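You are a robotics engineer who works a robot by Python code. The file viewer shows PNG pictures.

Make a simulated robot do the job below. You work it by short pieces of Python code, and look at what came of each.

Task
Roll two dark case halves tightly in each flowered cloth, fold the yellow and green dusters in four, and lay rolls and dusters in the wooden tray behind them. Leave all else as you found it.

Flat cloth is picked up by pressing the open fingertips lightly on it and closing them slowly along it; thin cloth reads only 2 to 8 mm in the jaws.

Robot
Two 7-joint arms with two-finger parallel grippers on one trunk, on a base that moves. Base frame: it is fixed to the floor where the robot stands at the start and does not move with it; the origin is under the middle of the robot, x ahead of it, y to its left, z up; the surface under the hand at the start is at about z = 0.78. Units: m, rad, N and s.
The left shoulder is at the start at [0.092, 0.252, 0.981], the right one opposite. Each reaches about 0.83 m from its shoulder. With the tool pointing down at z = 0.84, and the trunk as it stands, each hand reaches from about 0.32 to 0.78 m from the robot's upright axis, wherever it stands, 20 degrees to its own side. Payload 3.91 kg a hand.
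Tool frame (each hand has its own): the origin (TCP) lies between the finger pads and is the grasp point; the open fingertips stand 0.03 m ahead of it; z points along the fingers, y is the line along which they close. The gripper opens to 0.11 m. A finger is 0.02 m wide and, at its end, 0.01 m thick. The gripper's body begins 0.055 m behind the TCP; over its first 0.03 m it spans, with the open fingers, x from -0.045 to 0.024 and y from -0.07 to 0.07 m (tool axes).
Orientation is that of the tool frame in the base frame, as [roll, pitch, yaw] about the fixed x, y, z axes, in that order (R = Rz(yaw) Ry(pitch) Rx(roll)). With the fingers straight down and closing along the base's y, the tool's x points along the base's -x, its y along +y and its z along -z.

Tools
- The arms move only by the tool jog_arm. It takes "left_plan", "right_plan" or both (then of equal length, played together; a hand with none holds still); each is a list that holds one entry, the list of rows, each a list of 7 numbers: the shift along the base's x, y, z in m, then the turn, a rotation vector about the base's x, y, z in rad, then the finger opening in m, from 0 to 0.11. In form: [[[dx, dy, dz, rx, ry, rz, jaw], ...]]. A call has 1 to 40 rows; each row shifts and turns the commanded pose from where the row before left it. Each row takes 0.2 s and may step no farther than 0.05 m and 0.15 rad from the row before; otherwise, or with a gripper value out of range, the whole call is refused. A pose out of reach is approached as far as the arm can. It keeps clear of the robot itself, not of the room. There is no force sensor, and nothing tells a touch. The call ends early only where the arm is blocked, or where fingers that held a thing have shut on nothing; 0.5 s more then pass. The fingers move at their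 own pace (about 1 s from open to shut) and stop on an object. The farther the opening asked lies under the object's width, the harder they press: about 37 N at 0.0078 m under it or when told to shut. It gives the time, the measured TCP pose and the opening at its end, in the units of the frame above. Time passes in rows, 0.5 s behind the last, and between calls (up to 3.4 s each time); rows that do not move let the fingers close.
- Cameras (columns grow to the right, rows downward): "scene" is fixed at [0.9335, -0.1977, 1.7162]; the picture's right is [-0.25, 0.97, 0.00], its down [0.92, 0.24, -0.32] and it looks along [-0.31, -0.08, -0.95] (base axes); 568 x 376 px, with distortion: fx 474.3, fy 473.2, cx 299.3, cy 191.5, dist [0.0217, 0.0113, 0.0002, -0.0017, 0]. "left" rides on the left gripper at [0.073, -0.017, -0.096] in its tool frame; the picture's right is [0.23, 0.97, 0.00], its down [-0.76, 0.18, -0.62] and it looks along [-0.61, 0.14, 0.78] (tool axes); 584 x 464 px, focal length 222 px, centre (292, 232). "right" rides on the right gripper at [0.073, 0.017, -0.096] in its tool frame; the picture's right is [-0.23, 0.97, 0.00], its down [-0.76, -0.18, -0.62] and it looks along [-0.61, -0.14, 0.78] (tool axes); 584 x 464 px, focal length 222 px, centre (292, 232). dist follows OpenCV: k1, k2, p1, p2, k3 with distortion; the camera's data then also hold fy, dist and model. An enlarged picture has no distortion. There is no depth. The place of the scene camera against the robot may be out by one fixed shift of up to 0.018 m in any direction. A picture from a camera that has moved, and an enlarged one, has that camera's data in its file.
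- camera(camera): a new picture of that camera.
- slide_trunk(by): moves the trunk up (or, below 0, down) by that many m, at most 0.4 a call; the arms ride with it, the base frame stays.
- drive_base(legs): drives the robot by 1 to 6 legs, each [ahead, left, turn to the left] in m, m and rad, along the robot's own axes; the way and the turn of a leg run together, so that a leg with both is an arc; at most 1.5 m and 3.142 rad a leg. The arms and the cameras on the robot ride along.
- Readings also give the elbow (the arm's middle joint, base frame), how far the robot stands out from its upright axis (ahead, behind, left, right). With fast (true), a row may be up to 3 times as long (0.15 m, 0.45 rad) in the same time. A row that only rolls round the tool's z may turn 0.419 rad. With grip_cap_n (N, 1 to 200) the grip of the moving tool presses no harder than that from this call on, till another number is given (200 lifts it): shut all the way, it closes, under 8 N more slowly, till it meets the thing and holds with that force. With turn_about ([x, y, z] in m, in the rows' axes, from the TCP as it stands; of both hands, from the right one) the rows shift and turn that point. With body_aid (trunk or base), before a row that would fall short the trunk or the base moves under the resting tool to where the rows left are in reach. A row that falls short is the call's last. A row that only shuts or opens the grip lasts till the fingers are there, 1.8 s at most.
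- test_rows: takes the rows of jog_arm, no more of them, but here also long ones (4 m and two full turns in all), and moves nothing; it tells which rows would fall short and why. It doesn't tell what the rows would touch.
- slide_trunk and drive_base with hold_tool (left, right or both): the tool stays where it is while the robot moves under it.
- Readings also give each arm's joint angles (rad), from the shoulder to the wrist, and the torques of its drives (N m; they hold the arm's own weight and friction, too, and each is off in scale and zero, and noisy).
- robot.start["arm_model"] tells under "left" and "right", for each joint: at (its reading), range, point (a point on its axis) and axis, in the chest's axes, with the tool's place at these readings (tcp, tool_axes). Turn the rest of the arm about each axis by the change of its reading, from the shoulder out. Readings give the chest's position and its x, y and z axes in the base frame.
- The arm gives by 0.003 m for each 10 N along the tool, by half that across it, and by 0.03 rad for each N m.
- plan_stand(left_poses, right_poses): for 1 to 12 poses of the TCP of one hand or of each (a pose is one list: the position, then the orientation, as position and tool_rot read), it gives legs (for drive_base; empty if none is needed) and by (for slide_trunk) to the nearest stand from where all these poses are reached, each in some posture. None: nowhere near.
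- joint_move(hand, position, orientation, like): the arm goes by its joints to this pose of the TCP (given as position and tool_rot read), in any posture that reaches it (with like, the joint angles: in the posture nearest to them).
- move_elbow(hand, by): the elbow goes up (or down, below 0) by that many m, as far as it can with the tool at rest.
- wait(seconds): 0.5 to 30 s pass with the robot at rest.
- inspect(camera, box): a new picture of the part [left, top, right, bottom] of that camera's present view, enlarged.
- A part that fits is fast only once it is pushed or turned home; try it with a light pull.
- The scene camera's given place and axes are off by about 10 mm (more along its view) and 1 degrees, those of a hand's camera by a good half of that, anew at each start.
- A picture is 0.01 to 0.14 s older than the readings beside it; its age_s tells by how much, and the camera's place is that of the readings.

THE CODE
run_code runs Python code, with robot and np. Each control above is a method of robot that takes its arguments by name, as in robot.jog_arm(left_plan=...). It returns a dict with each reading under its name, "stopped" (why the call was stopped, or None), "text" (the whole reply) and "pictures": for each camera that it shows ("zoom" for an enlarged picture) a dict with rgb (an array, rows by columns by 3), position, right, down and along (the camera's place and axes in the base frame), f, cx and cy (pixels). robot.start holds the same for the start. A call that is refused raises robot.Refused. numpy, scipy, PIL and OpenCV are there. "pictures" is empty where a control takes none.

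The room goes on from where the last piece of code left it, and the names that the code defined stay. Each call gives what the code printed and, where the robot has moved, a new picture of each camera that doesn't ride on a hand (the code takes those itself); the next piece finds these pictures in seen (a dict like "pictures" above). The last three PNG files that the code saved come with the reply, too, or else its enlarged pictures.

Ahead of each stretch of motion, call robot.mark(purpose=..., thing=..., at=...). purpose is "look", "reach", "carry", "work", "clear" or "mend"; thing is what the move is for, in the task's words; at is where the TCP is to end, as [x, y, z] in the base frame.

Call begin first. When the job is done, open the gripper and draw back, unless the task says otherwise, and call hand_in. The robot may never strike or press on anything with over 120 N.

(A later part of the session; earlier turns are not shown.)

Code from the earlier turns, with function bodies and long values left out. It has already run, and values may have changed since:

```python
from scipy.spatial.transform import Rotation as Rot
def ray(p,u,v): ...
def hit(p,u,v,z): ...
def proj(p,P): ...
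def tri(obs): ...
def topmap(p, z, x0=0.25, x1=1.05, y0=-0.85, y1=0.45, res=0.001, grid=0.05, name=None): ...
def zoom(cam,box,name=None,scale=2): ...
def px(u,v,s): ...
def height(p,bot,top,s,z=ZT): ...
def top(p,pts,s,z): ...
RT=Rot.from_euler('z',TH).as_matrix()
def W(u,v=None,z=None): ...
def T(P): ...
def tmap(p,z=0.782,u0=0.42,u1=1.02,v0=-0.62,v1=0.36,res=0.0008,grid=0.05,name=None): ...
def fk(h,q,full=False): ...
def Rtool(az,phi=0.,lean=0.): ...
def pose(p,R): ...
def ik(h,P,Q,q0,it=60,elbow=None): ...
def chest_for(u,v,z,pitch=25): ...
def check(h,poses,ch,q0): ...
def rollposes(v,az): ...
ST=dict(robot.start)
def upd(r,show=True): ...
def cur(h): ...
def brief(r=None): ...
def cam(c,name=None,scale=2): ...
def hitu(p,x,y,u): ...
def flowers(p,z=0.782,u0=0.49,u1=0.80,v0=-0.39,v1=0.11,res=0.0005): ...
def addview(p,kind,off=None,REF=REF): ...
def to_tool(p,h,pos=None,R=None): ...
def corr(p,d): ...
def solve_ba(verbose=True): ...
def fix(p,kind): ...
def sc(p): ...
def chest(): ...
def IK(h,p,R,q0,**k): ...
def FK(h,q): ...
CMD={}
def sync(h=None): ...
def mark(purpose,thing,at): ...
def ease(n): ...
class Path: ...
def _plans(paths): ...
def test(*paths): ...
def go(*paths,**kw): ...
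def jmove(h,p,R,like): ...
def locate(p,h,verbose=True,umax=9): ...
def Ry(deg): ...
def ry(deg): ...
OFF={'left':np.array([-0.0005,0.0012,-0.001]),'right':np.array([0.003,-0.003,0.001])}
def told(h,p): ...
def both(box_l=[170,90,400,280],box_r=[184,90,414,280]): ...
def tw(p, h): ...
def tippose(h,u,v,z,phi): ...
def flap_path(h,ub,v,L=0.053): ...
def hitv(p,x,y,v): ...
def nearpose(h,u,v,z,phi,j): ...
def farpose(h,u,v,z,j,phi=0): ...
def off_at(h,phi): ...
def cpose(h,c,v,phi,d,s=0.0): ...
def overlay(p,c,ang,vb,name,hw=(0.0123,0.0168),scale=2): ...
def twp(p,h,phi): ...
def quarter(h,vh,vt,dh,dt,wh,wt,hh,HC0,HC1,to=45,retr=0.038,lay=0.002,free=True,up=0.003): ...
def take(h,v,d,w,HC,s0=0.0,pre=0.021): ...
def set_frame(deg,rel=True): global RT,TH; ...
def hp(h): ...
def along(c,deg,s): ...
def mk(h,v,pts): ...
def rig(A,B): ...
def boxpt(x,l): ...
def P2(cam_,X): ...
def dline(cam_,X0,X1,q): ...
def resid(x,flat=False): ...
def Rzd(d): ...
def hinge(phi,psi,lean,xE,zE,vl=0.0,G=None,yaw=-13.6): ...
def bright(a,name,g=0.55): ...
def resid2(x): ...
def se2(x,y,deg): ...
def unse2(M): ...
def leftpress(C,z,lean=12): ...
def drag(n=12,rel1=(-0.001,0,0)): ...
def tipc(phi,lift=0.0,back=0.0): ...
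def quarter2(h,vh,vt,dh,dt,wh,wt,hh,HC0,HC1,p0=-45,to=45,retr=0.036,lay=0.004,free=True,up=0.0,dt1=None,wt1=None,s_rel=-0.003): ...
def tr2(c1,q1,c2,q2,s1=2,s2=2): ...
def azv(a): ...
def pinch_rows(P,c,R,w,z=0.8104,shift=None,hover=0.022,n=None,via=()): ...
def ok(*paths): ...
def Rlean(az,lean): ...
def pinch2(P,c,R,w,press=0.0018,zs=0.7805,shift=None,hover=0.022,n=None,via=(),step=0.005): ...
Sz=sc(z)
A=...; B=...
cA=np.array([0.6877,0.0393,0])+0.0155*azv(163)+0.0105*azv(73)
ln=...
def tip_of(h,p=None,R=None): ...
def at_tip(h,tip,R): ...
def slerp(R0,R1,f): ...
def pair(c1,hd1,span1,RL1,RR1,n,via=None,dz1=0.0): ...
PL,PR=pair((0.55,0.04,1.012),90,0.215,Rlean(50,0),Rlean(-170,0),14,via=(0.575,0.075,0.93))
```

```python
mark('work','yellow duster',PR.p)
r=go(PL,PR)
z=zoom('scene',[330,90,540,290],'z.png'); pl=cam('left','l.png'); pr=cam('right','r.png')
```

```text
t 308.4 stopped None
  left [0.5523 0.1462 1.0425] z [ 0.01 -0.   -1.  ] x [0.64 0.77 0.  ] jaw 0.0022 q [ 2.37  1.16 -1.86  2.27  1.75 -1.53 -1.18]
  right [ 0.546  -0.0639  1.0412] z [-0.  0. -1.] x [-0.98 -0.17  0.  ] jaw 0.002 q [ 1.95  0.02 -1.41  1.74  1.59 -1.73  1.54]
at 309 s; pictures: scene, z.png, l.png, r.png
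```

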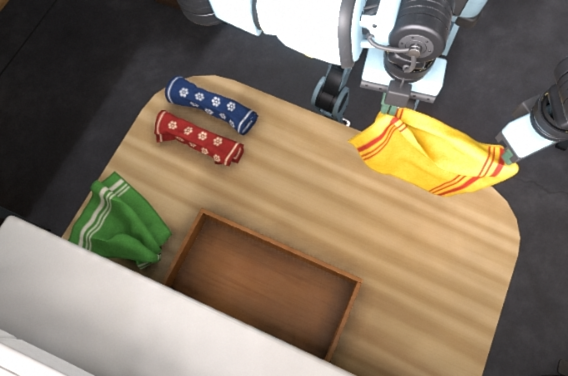

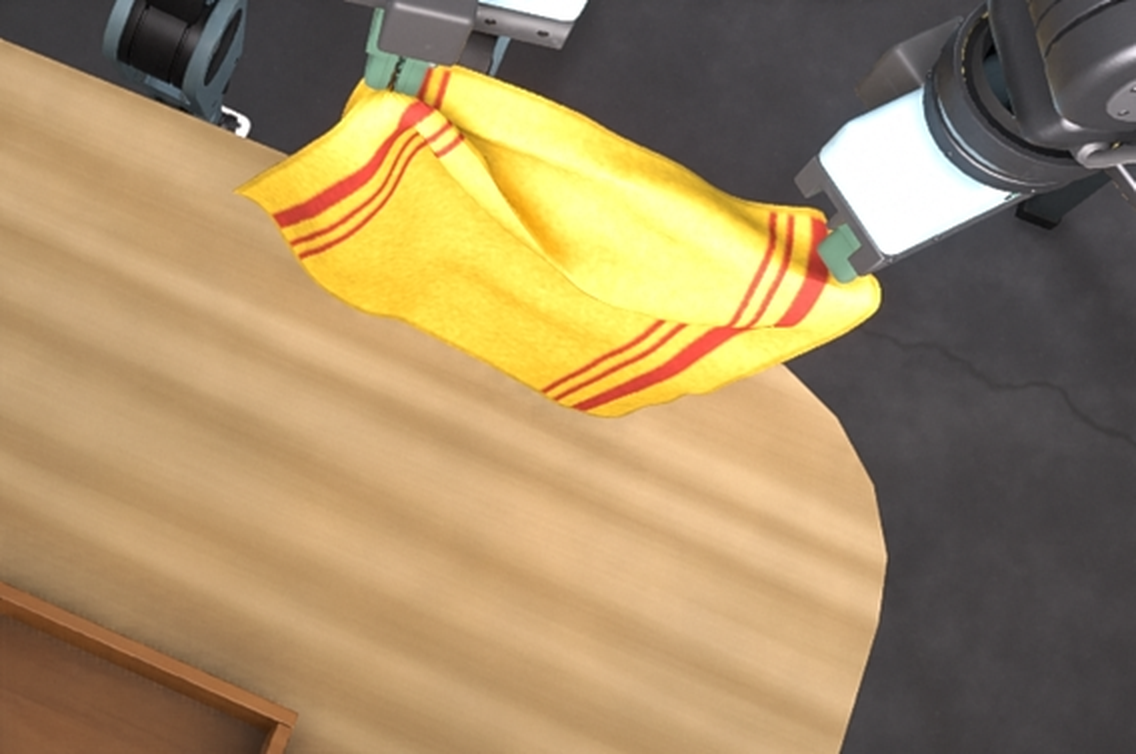

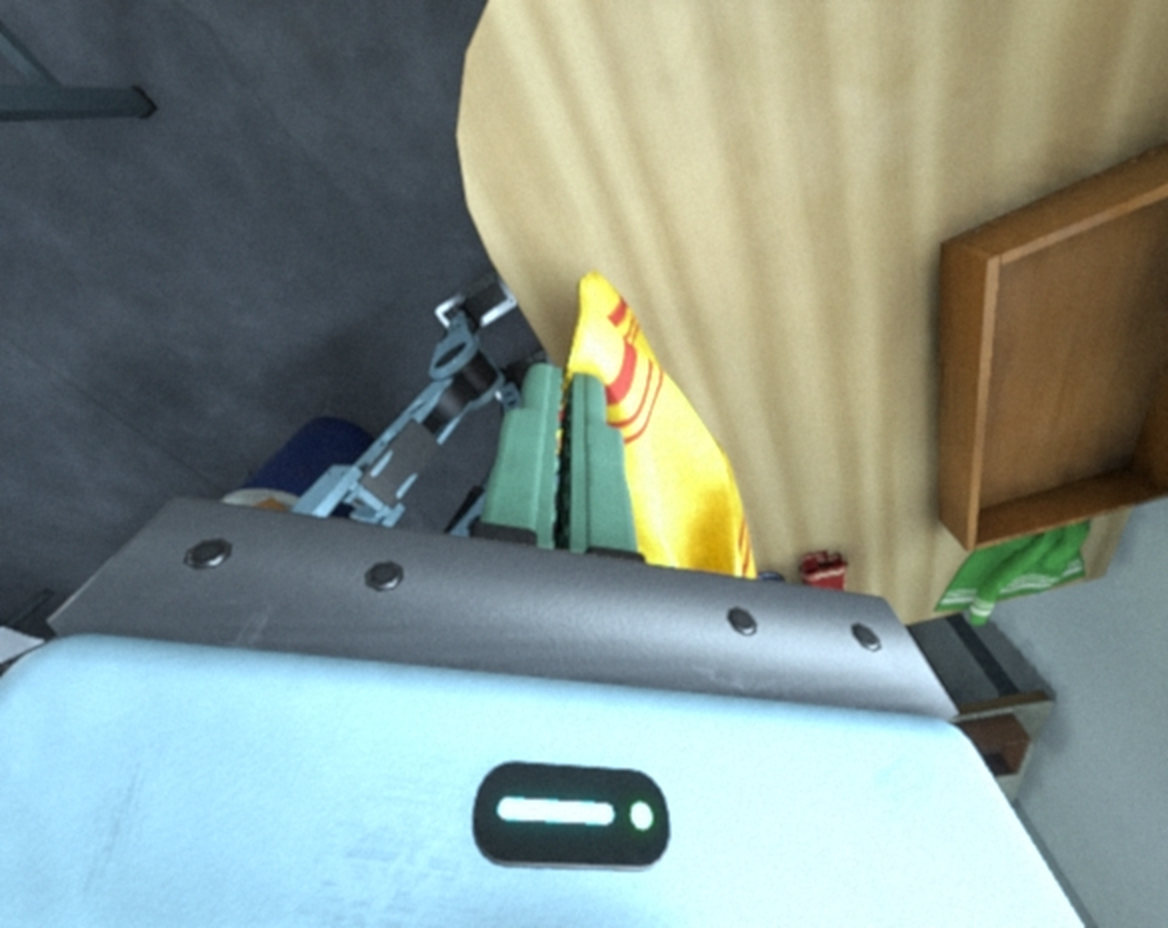

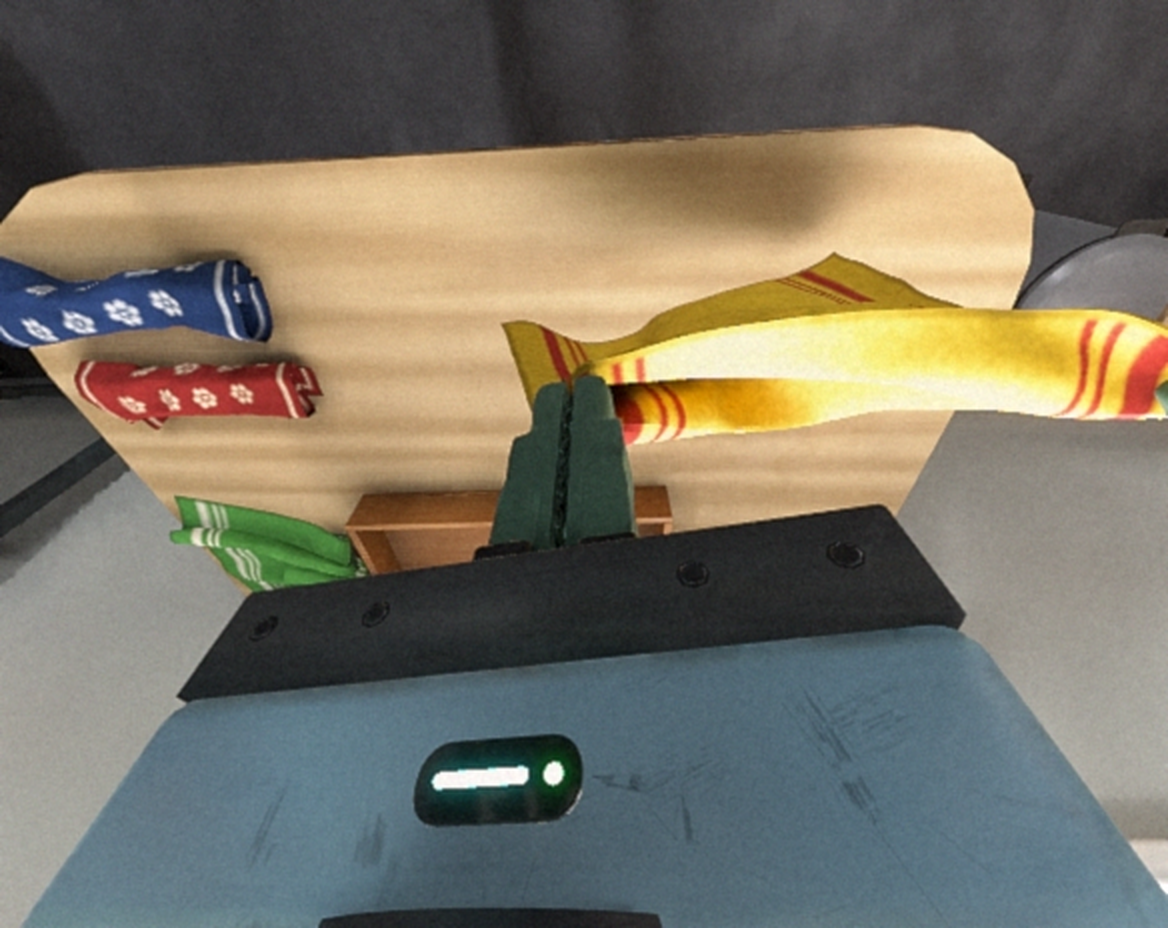

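```python
Sz=sc(z); b=zoom('right',[235,100,485,230],'b.png'); B=tw(b,'right'); Bp=tw(pr,'right')
print('D',tr2(Bp,(501,323),Sz,(234,191)))
print('D stripe',tr2(Bp,(546,329),Sz,(276,221)))
print('C?',tr2(Bp,(834,253),Sz,(610,416)), 'C stripe',tr2(Bp,(807,272),Sz,(578,408)))
for zz in (0.79,0.80,0.81,0.82): print(zz,np.round(T(top(Bp,[(834,253),(807,272),(660,315),(600,342)],2,zz)),3),np.round(T(top(Sz,[(610,416),(578,408),(545,392),(400,318)],2,zz)),3))
z2=zoom('scene',[410,150,500,210],'z.png')
```

```text
D (array([ 0.5696, -0.1179,  0.8797]), [0.0003, 0.0003])
D stripe (array([ 0.5753, -0.0917,  0.8775]), [0.0008, 0.0008])
C? (array([0.5637, 0.116 , 0.7841]), [0.0032, 0.0032]) C stripe (array([0.5725, 0.0954, 0.7964]), [0.0019, 0.0019])
0.79 [[ 0.561  0.116  0.79 ]
 [ 0.574  0.1    0.79 ]
 [ 0.602 -0.008  0.79 ]
 [ 0.623 -0.057  0.79 ]] [[ 0.568  0.112  0.79 ]
 [ 0.571  0.095  0.79 ]
 [ 0.569  0.075  0.79 ]
 [ 0.561 -0.012  0.79 ]]
0.8 [[ 0.559  0.111  0.8  ]
 [ 0.571  0.096  0.8  ]
 [ 0.598 -0.01   0.8  ]
 [ 0.619 -0.057  0.8  ]] [[ 0.572  0.11   0.8  ]
 [ 0.575  0.093  0.8  ]
 [ 0.574  0.074  0.8  ]
 [ 0.566 -0.013  0.8  ]]
0.81 [[ 0.556  0.106  0.81 ]
 [ 0.568  0.091  0.81 ]
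 [ 0.595 -0.011  0.81 ]
 [ 0.614 -0.057  0.81 ]] [[ 0.576  0.108  0.81 ]
 [ 0.579  0.091  0.81 ]
 [ 0.578  0.072  0.81 ]
 [ 0.57  -0.013  0.81 ]]
0.82 [[ 0.553  0.101  0.82 ]
 [ 0.565  0.087  0.82 ]
 [ 0.591 -0.013  0.82 ]
 [ 0.61  -0.057  0.82 ]] [[ 0.581  0.107  0.82 ]
 [ 0.583  0.09   0.82 ]
 [ 0.582  0.071  0.82 ]
 [ 0.574 -0.014  0.82 ]]
at 310 s; pictures: b.png, z.png
```

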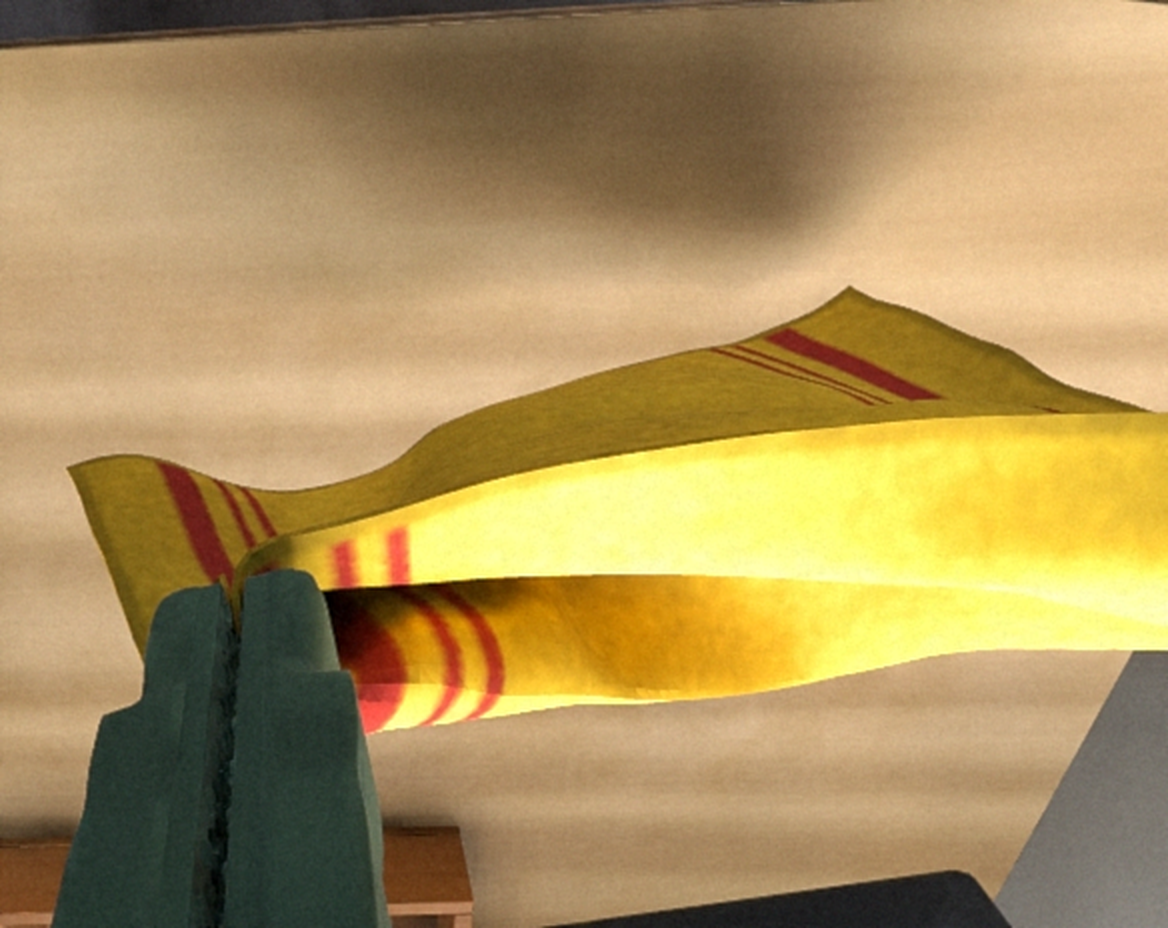

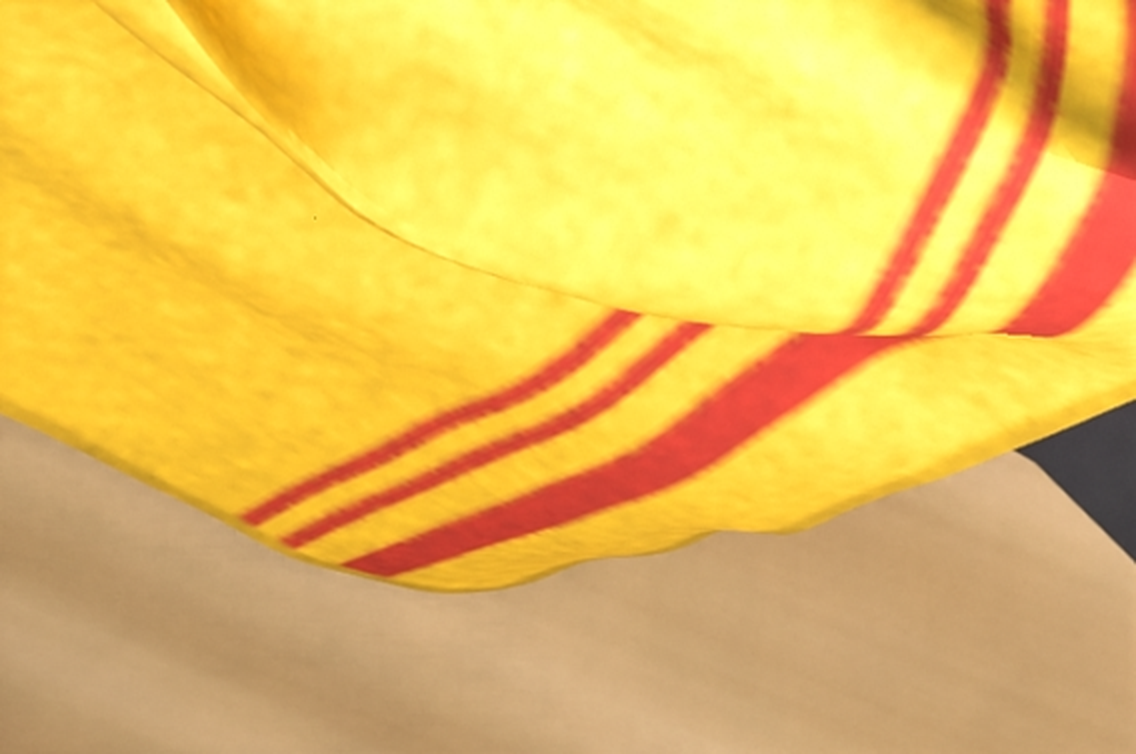

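```python
tl,trr=tip_of('left'),tip_of('right')
PL,PR=Path('left'),Path('right'); RL0,RR0=PL.R,PR.R; RL1=Rlean(60,0); RR1=Rlean(-150,0)
L_=[(0.545,1.011),(0.532,1.008),(0.518,1.002),(0.510,0.994),(0.514,0.982),(0.530,0.968),(0.552,0.950),(0.576,0.929),(0.600,0.907),(0.623,0.885),(0.645,0.864),(0.666,0.845),(0.686,0.828),(0.704,0.814),(0.720,0.805),(0.730,0.801)]
R_=[(0.545,1.003),(0.532,0.984),(0.518,0.960),(0.510,0.940),(0.514,0.923),(0.530,0.907),(0.552,0.888),(0.576,0.867),(0.600,0.845),(0.623,0.824),(0.643,0.807),(0.657,0.797),(0.665,0.793),(0.670,0.791),(0.673,0.790),(0.674,0.789)]
for k,(l,r_) in enumerate(zip(L_,R_)):
    f=(k+1)/len(L_); dv=np.sqrt(0.216**2-(l[0]-r_[0])**2-(l[1]-r_[1])**2)
    PL.add(*at_tip('left',(l[0],0.1475,l[1]),slerp(RL0,RL1,f))); PR.add(*at_tip('right',(r_[0],0.1475-dv,r_[1]),slerp(RR0,RR1,f)))
if ok(PL,PR):
    mark('work','yellow duster',PR.p)
    r=go(PL,PR)
    z=zoom('scene',[320,130,530,320],'z.png'); pl=cam('left','l.png'); pr=cam('right','r.png')
```

```text
t 313.8 stopped None
  left [0.7327 0.1457 0.8315] z [ 0. -0. -1.] x [0.51 0.86 0.  ] jaw 0.0022 q [ 1.89  0.7  -1.96  1.4   1.59 -1.13 -1.39]
  right [ 0.6701 -0.0558  0.8179] z [-0.  0. -1.] x [-0.86 -0.5  -0.  ] jaw 0.002 q [ 1.65 -0.11 -1.68  1.08  1.33 -1.36  0.7 ]
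at 314 s; pictures: scene, z.png, l.png, r.png
```

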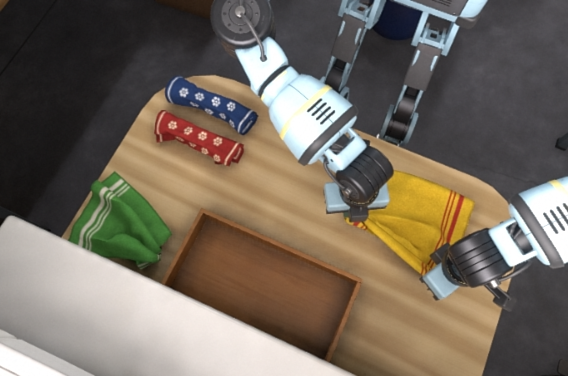

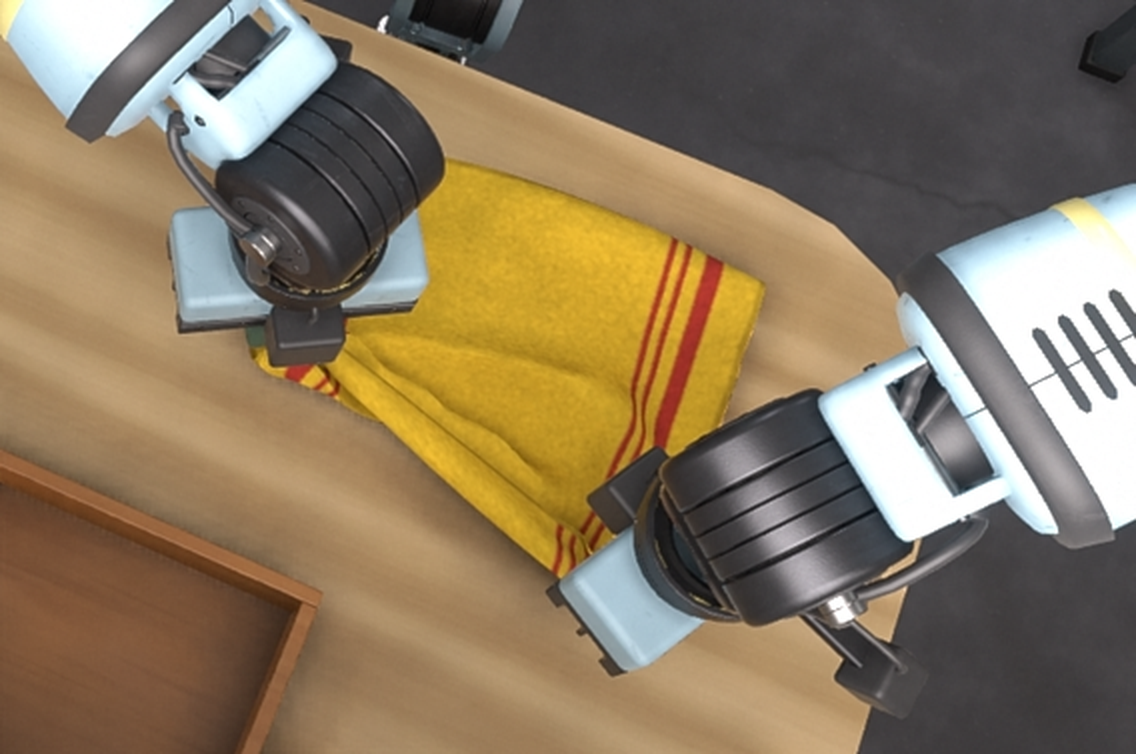

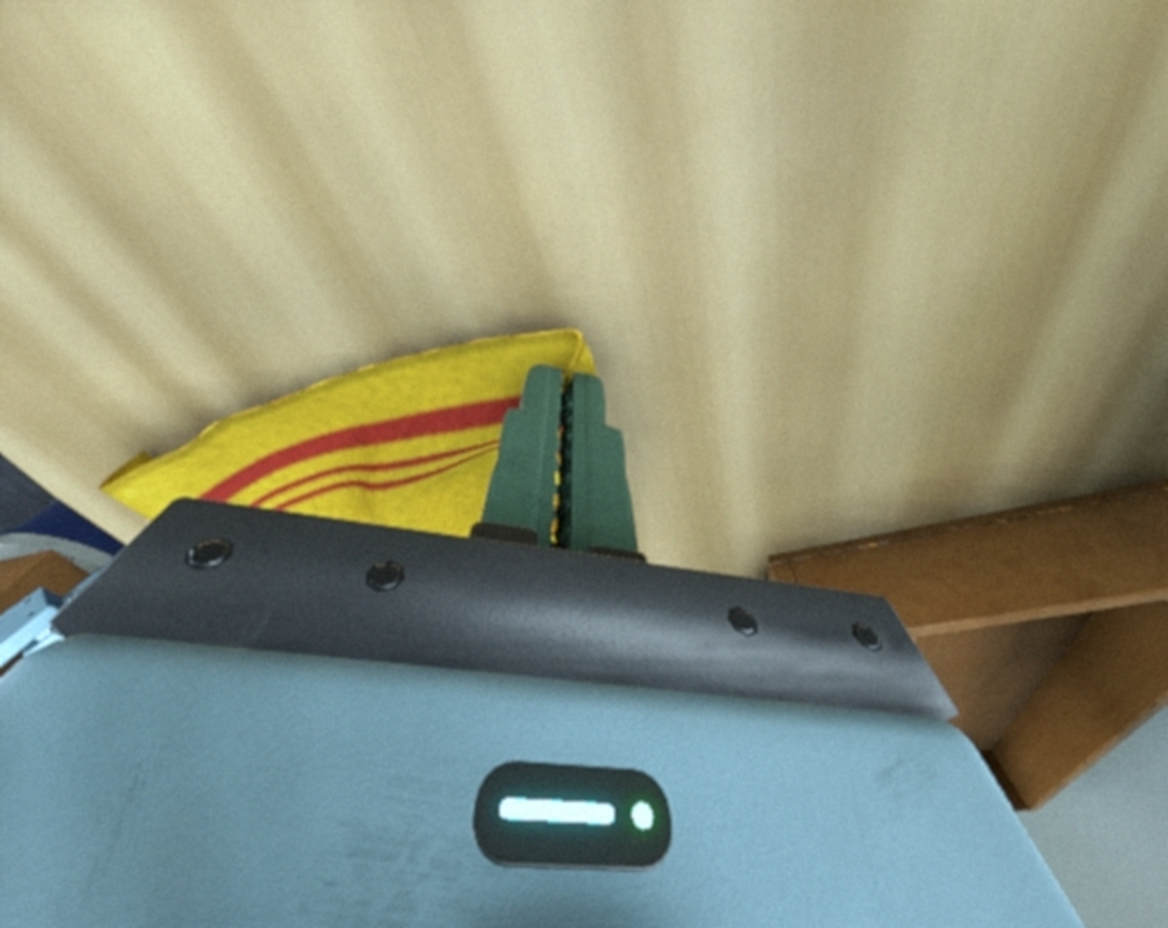

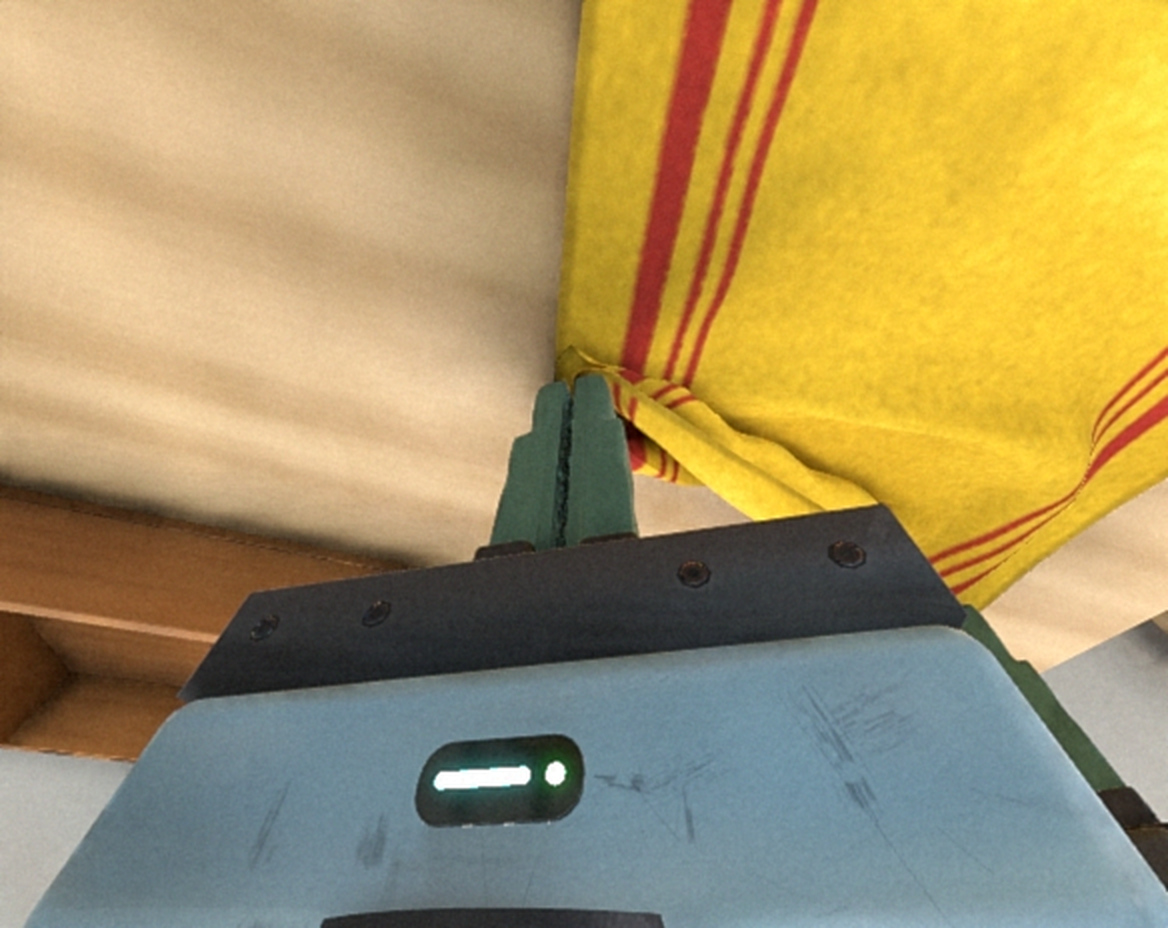

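```python
PR=Path('right'); p0=PR.p.copy()
PR.jaw(0.014).jaw(0.024).add(p0+[0.003,-0.003,0.006],j=0.028).to(p0+[0.005,-0.035,0.055],Rlean(-120,0),j=0.034,via=[p0+[0.012,-0.01,0.035]],n=5)
if ok(PR):
    mark('mend','yellow duster',PR.p)
    r=go(PR)
    z=zoom('scene',[320,160,450,280],'z.png'); b=zoom('right',[150,60,450,290],'b.png')
```

```text
t 316.5 stopped None
  left [0.733  0.1465 0.8315] z [ 0. -0. -1.] x [0.5  0.86 0.  ] jaw 0.0022 q [ 1.89  0.7  -1.96  1.41  1.59 -1.13 -1.39]
  right [ 0.6759 -0.0912  0.8725] z [-0.  0. -1.] x [-0.5  -0.87  0.  ] jaw 0.0349 q [ 1.76  0.02 -1.66  1.27  1.41 -1.42  0.21]
at 317 s; pictures: scene, z.png, b.png
```

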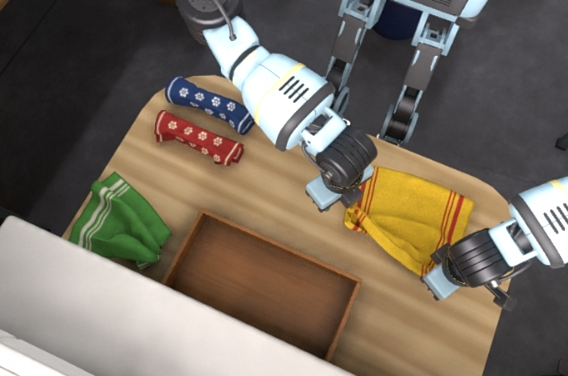

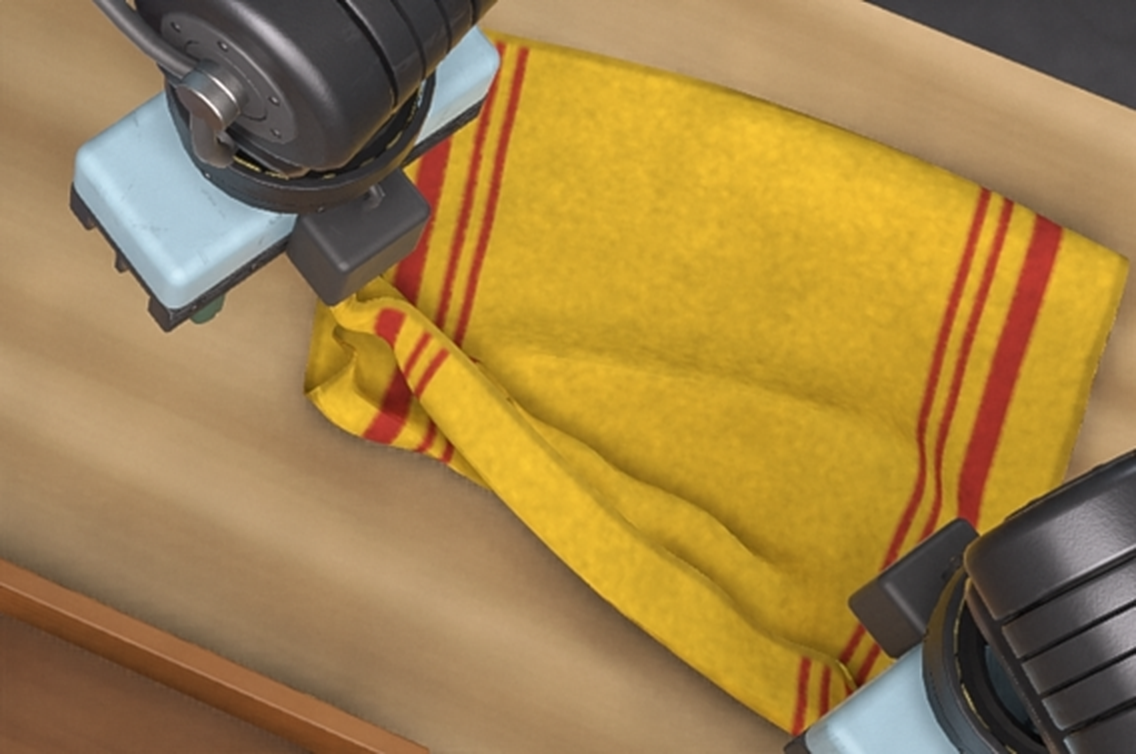

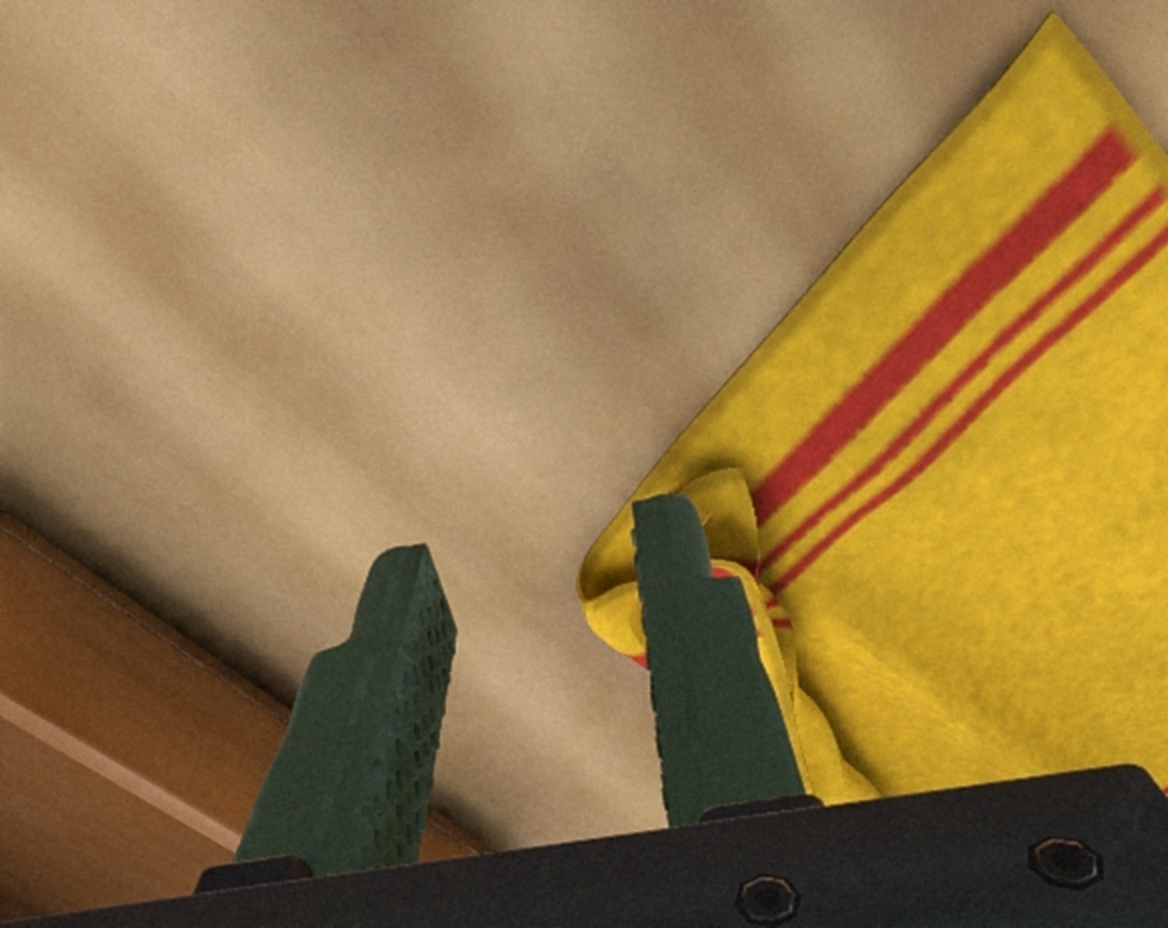

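```python
z=zoom('scene',[340,195,385,235],'z.png'); Sz=sc(z)
b=zoom('right',[285,155,385,255],'b.png'); B=tw(b,'right')
```

```text
at 317 s; pictures: z.png, b.png
```

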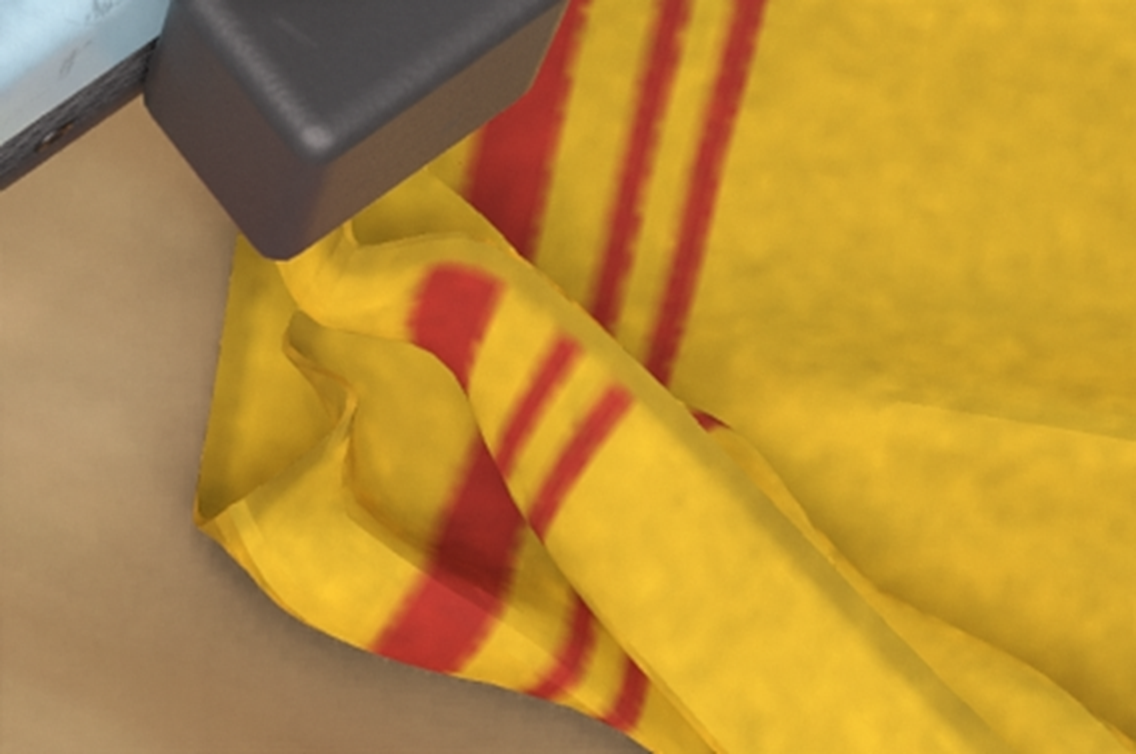

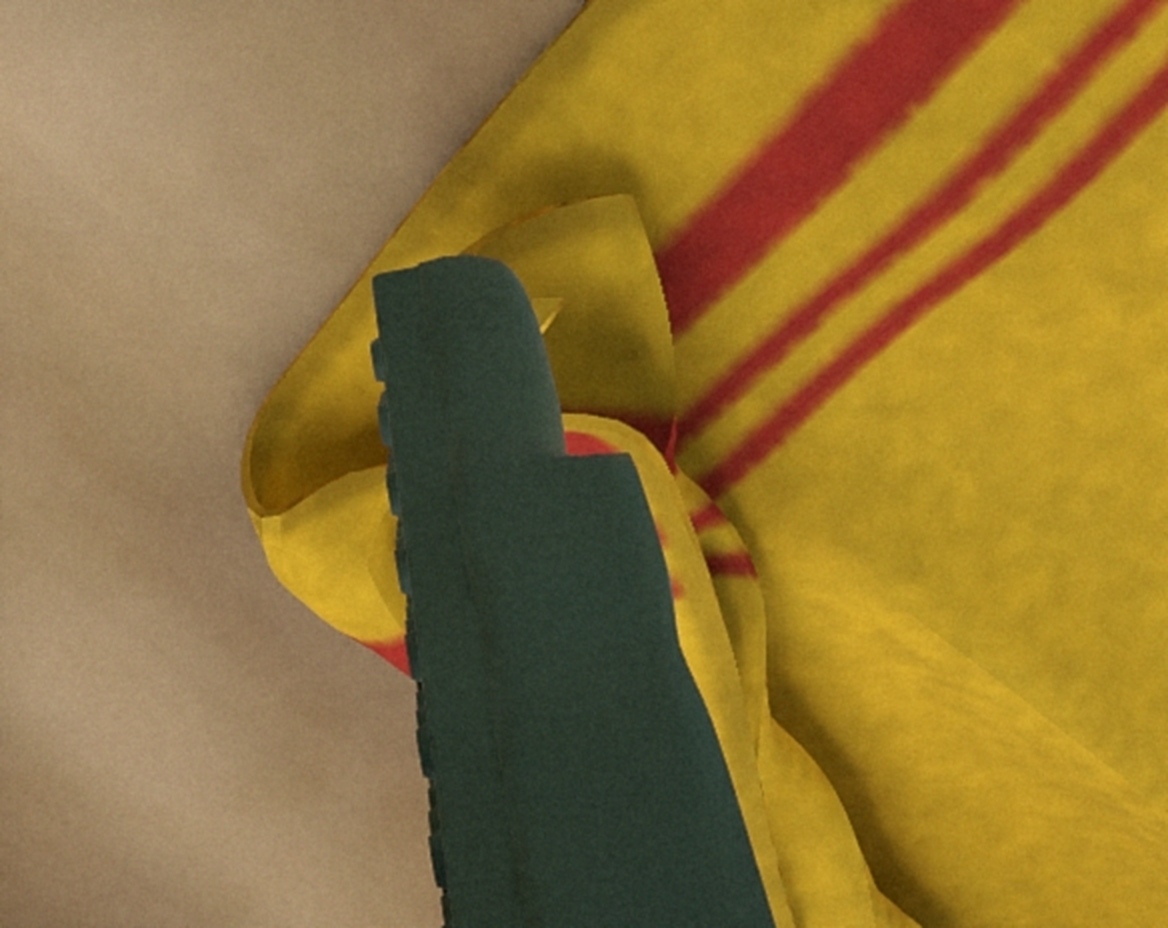

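```python
for nm,qb,qz in [('thick stripe end (inner)',(614,450),(502,283)),('thin1 end',(662,538),(580,347)),('thin2 end',(678,590),(632,400)),('2nd/3rd fold near corner',(630,194),(430,168)),('far fold',(262,516),(200,527)),('thin2 on 2nd fold',(755,570),(715,420))]:
    print(nm,*tr2(B,qb,Sz,qz))
zz=zoom('scene',[320,160,450,280]); S2=sc(zz)
print(np.round(T(top(S2,[(1128,260),(528,50),(800,660),(600,500)],2,0.782)),3))
print('D',np.round(T(top(tw(zoom('right',[150,60,450,290]),'right'),[(1052,12)],2,0.781)),3))
```

```text
thick stripe end (inner) [ 0.6644 -0.0435  0.8018] [0.0015, 0.0015]
thin1 end [ 0.6672 -0.0327  0.8024] [0.0007, 0.0007]
thin2 end [ 0.67   -0.0255  0.8013] [0.0006, 0.0006]
2nd/3rd fold near corner [ 0.6501 -0.0556  0.7841] [0.0019, 0.0019]
far fold [ 0.6989 -0.0607  0.7965] [0.0014, 0.0014]
thin2 on 2nd fold [ 0.6652 -0.016   0.7922] [0.0002, 0.0002]
[[ 0.542  0.168  0.782]
 [ 0.554 -0.039  0.782]
 [ 0.711  0.113  0.782]
 [ 0.689  0.037  0.782]]
D [[ 0.561 -0.089  0.781]]
at 317 s; pictures: 490_zoom.png, 491_zoom.png
```

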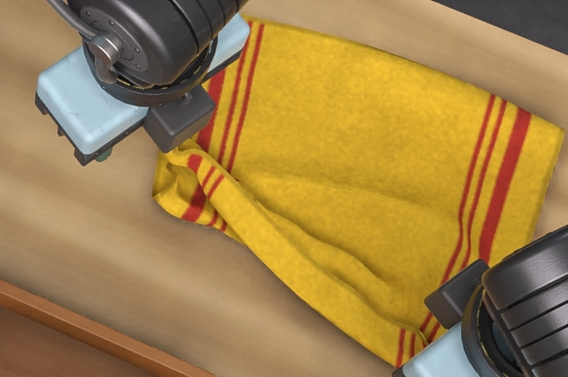

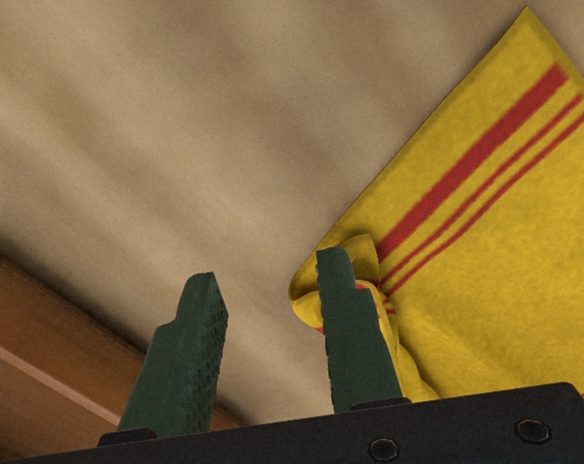

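```python
pe,Re=at_tip('left',(0.585,0.115,1.085),Rtool(85,-15))
PL=Path('left').to(pe,Re,via=[(0.69,0.125,0.98)],n=11)
PR=Path('right').hold(2).to(told('right',(0.595,-0.085,0.885)),Rtool(-90,0,-48),j=0.05,via=[(0.65,-0.13,0.90)],n=9)
if ok(PL,PR):
    mark('mend','yellow duster',PL.p)
    r=go(PL,PR)
    robot.wait(seconds=0.6)
    z=zoom('scene',[350,90,560,290],'z.png'); pr=cam('right','r.png'); pl=cam('left','l.png')
```

```text
dev right [-0.0009  0.0012 -0.0007] 0.006
t 319.2 stopped None
  left [0.5795 0.1139 1.1146] z [ 0.26  0.   -0.97] x [0.09 1.   0.03] jaw 0.0022 q [ 2.5   1.07 -1.78  2.28  1.7  -1.52 -0.46]
  right [ 0.5907 -0.0802  0.8831] z [ 0.    0.74 -0.67] x [ 0.01 -0.67 -0.74] jaw 0.0489 q [ 1.48  0.47 -1.54  1.84  1.34 -0.7  -0.31]
at 321 s; pictures: scene, z.png, r.png, l.png
```

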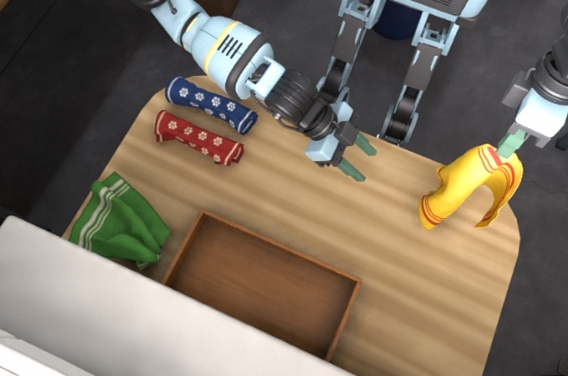

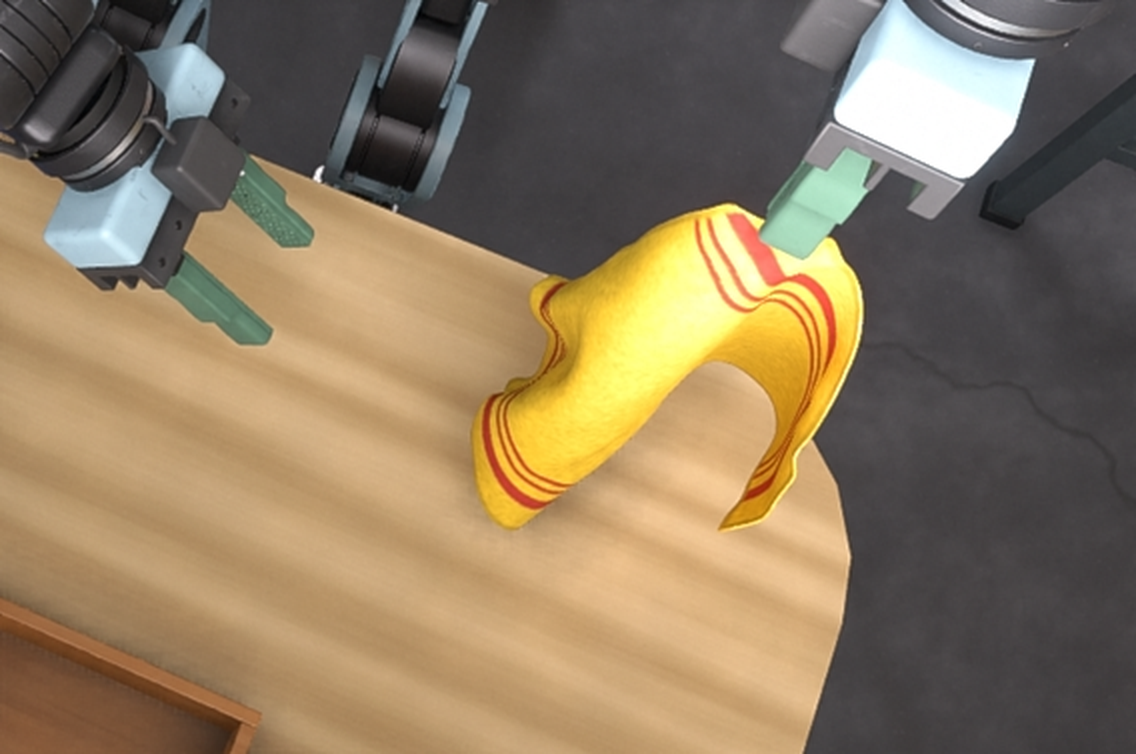

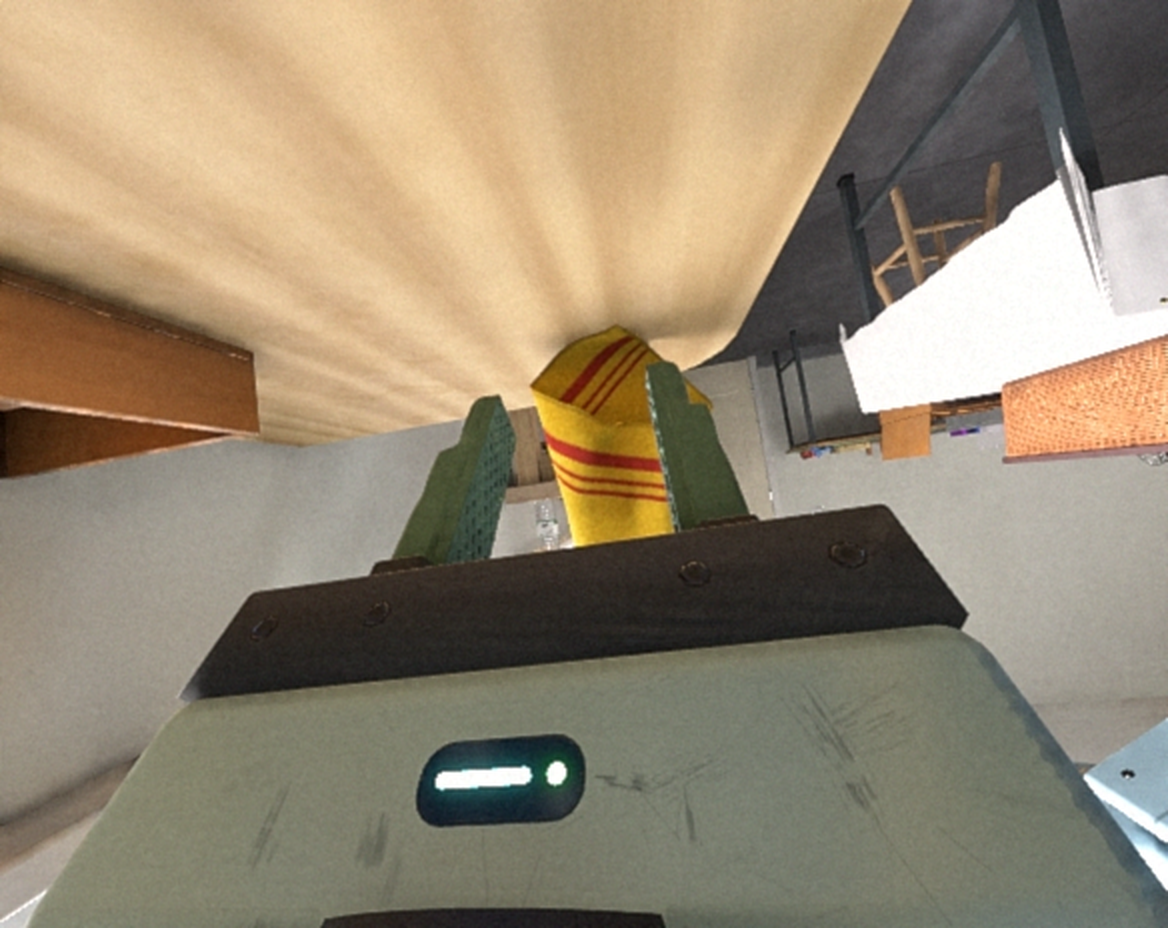

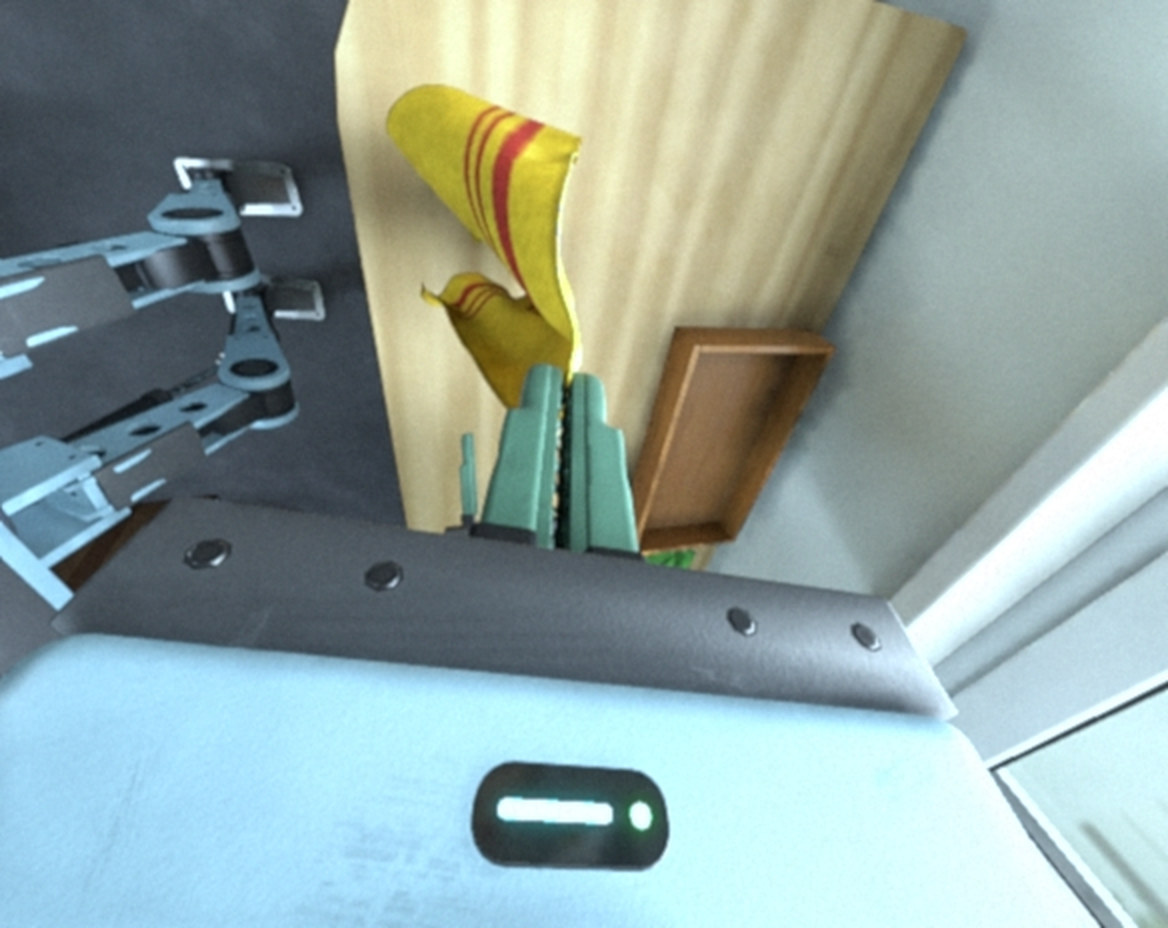

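```python
a=zoom('left',[195,115,285,215],'a.png'); b=zoom('right',[255,155,375,275],'b.png'); z=zoom('scene',[425,145,490,210],'z.png')
A=tw(a,'left'); B=tw(b,'right'); Sz=sc(z)
```

```text
at 325 s; pictures: a.png, b.png, z.png
```

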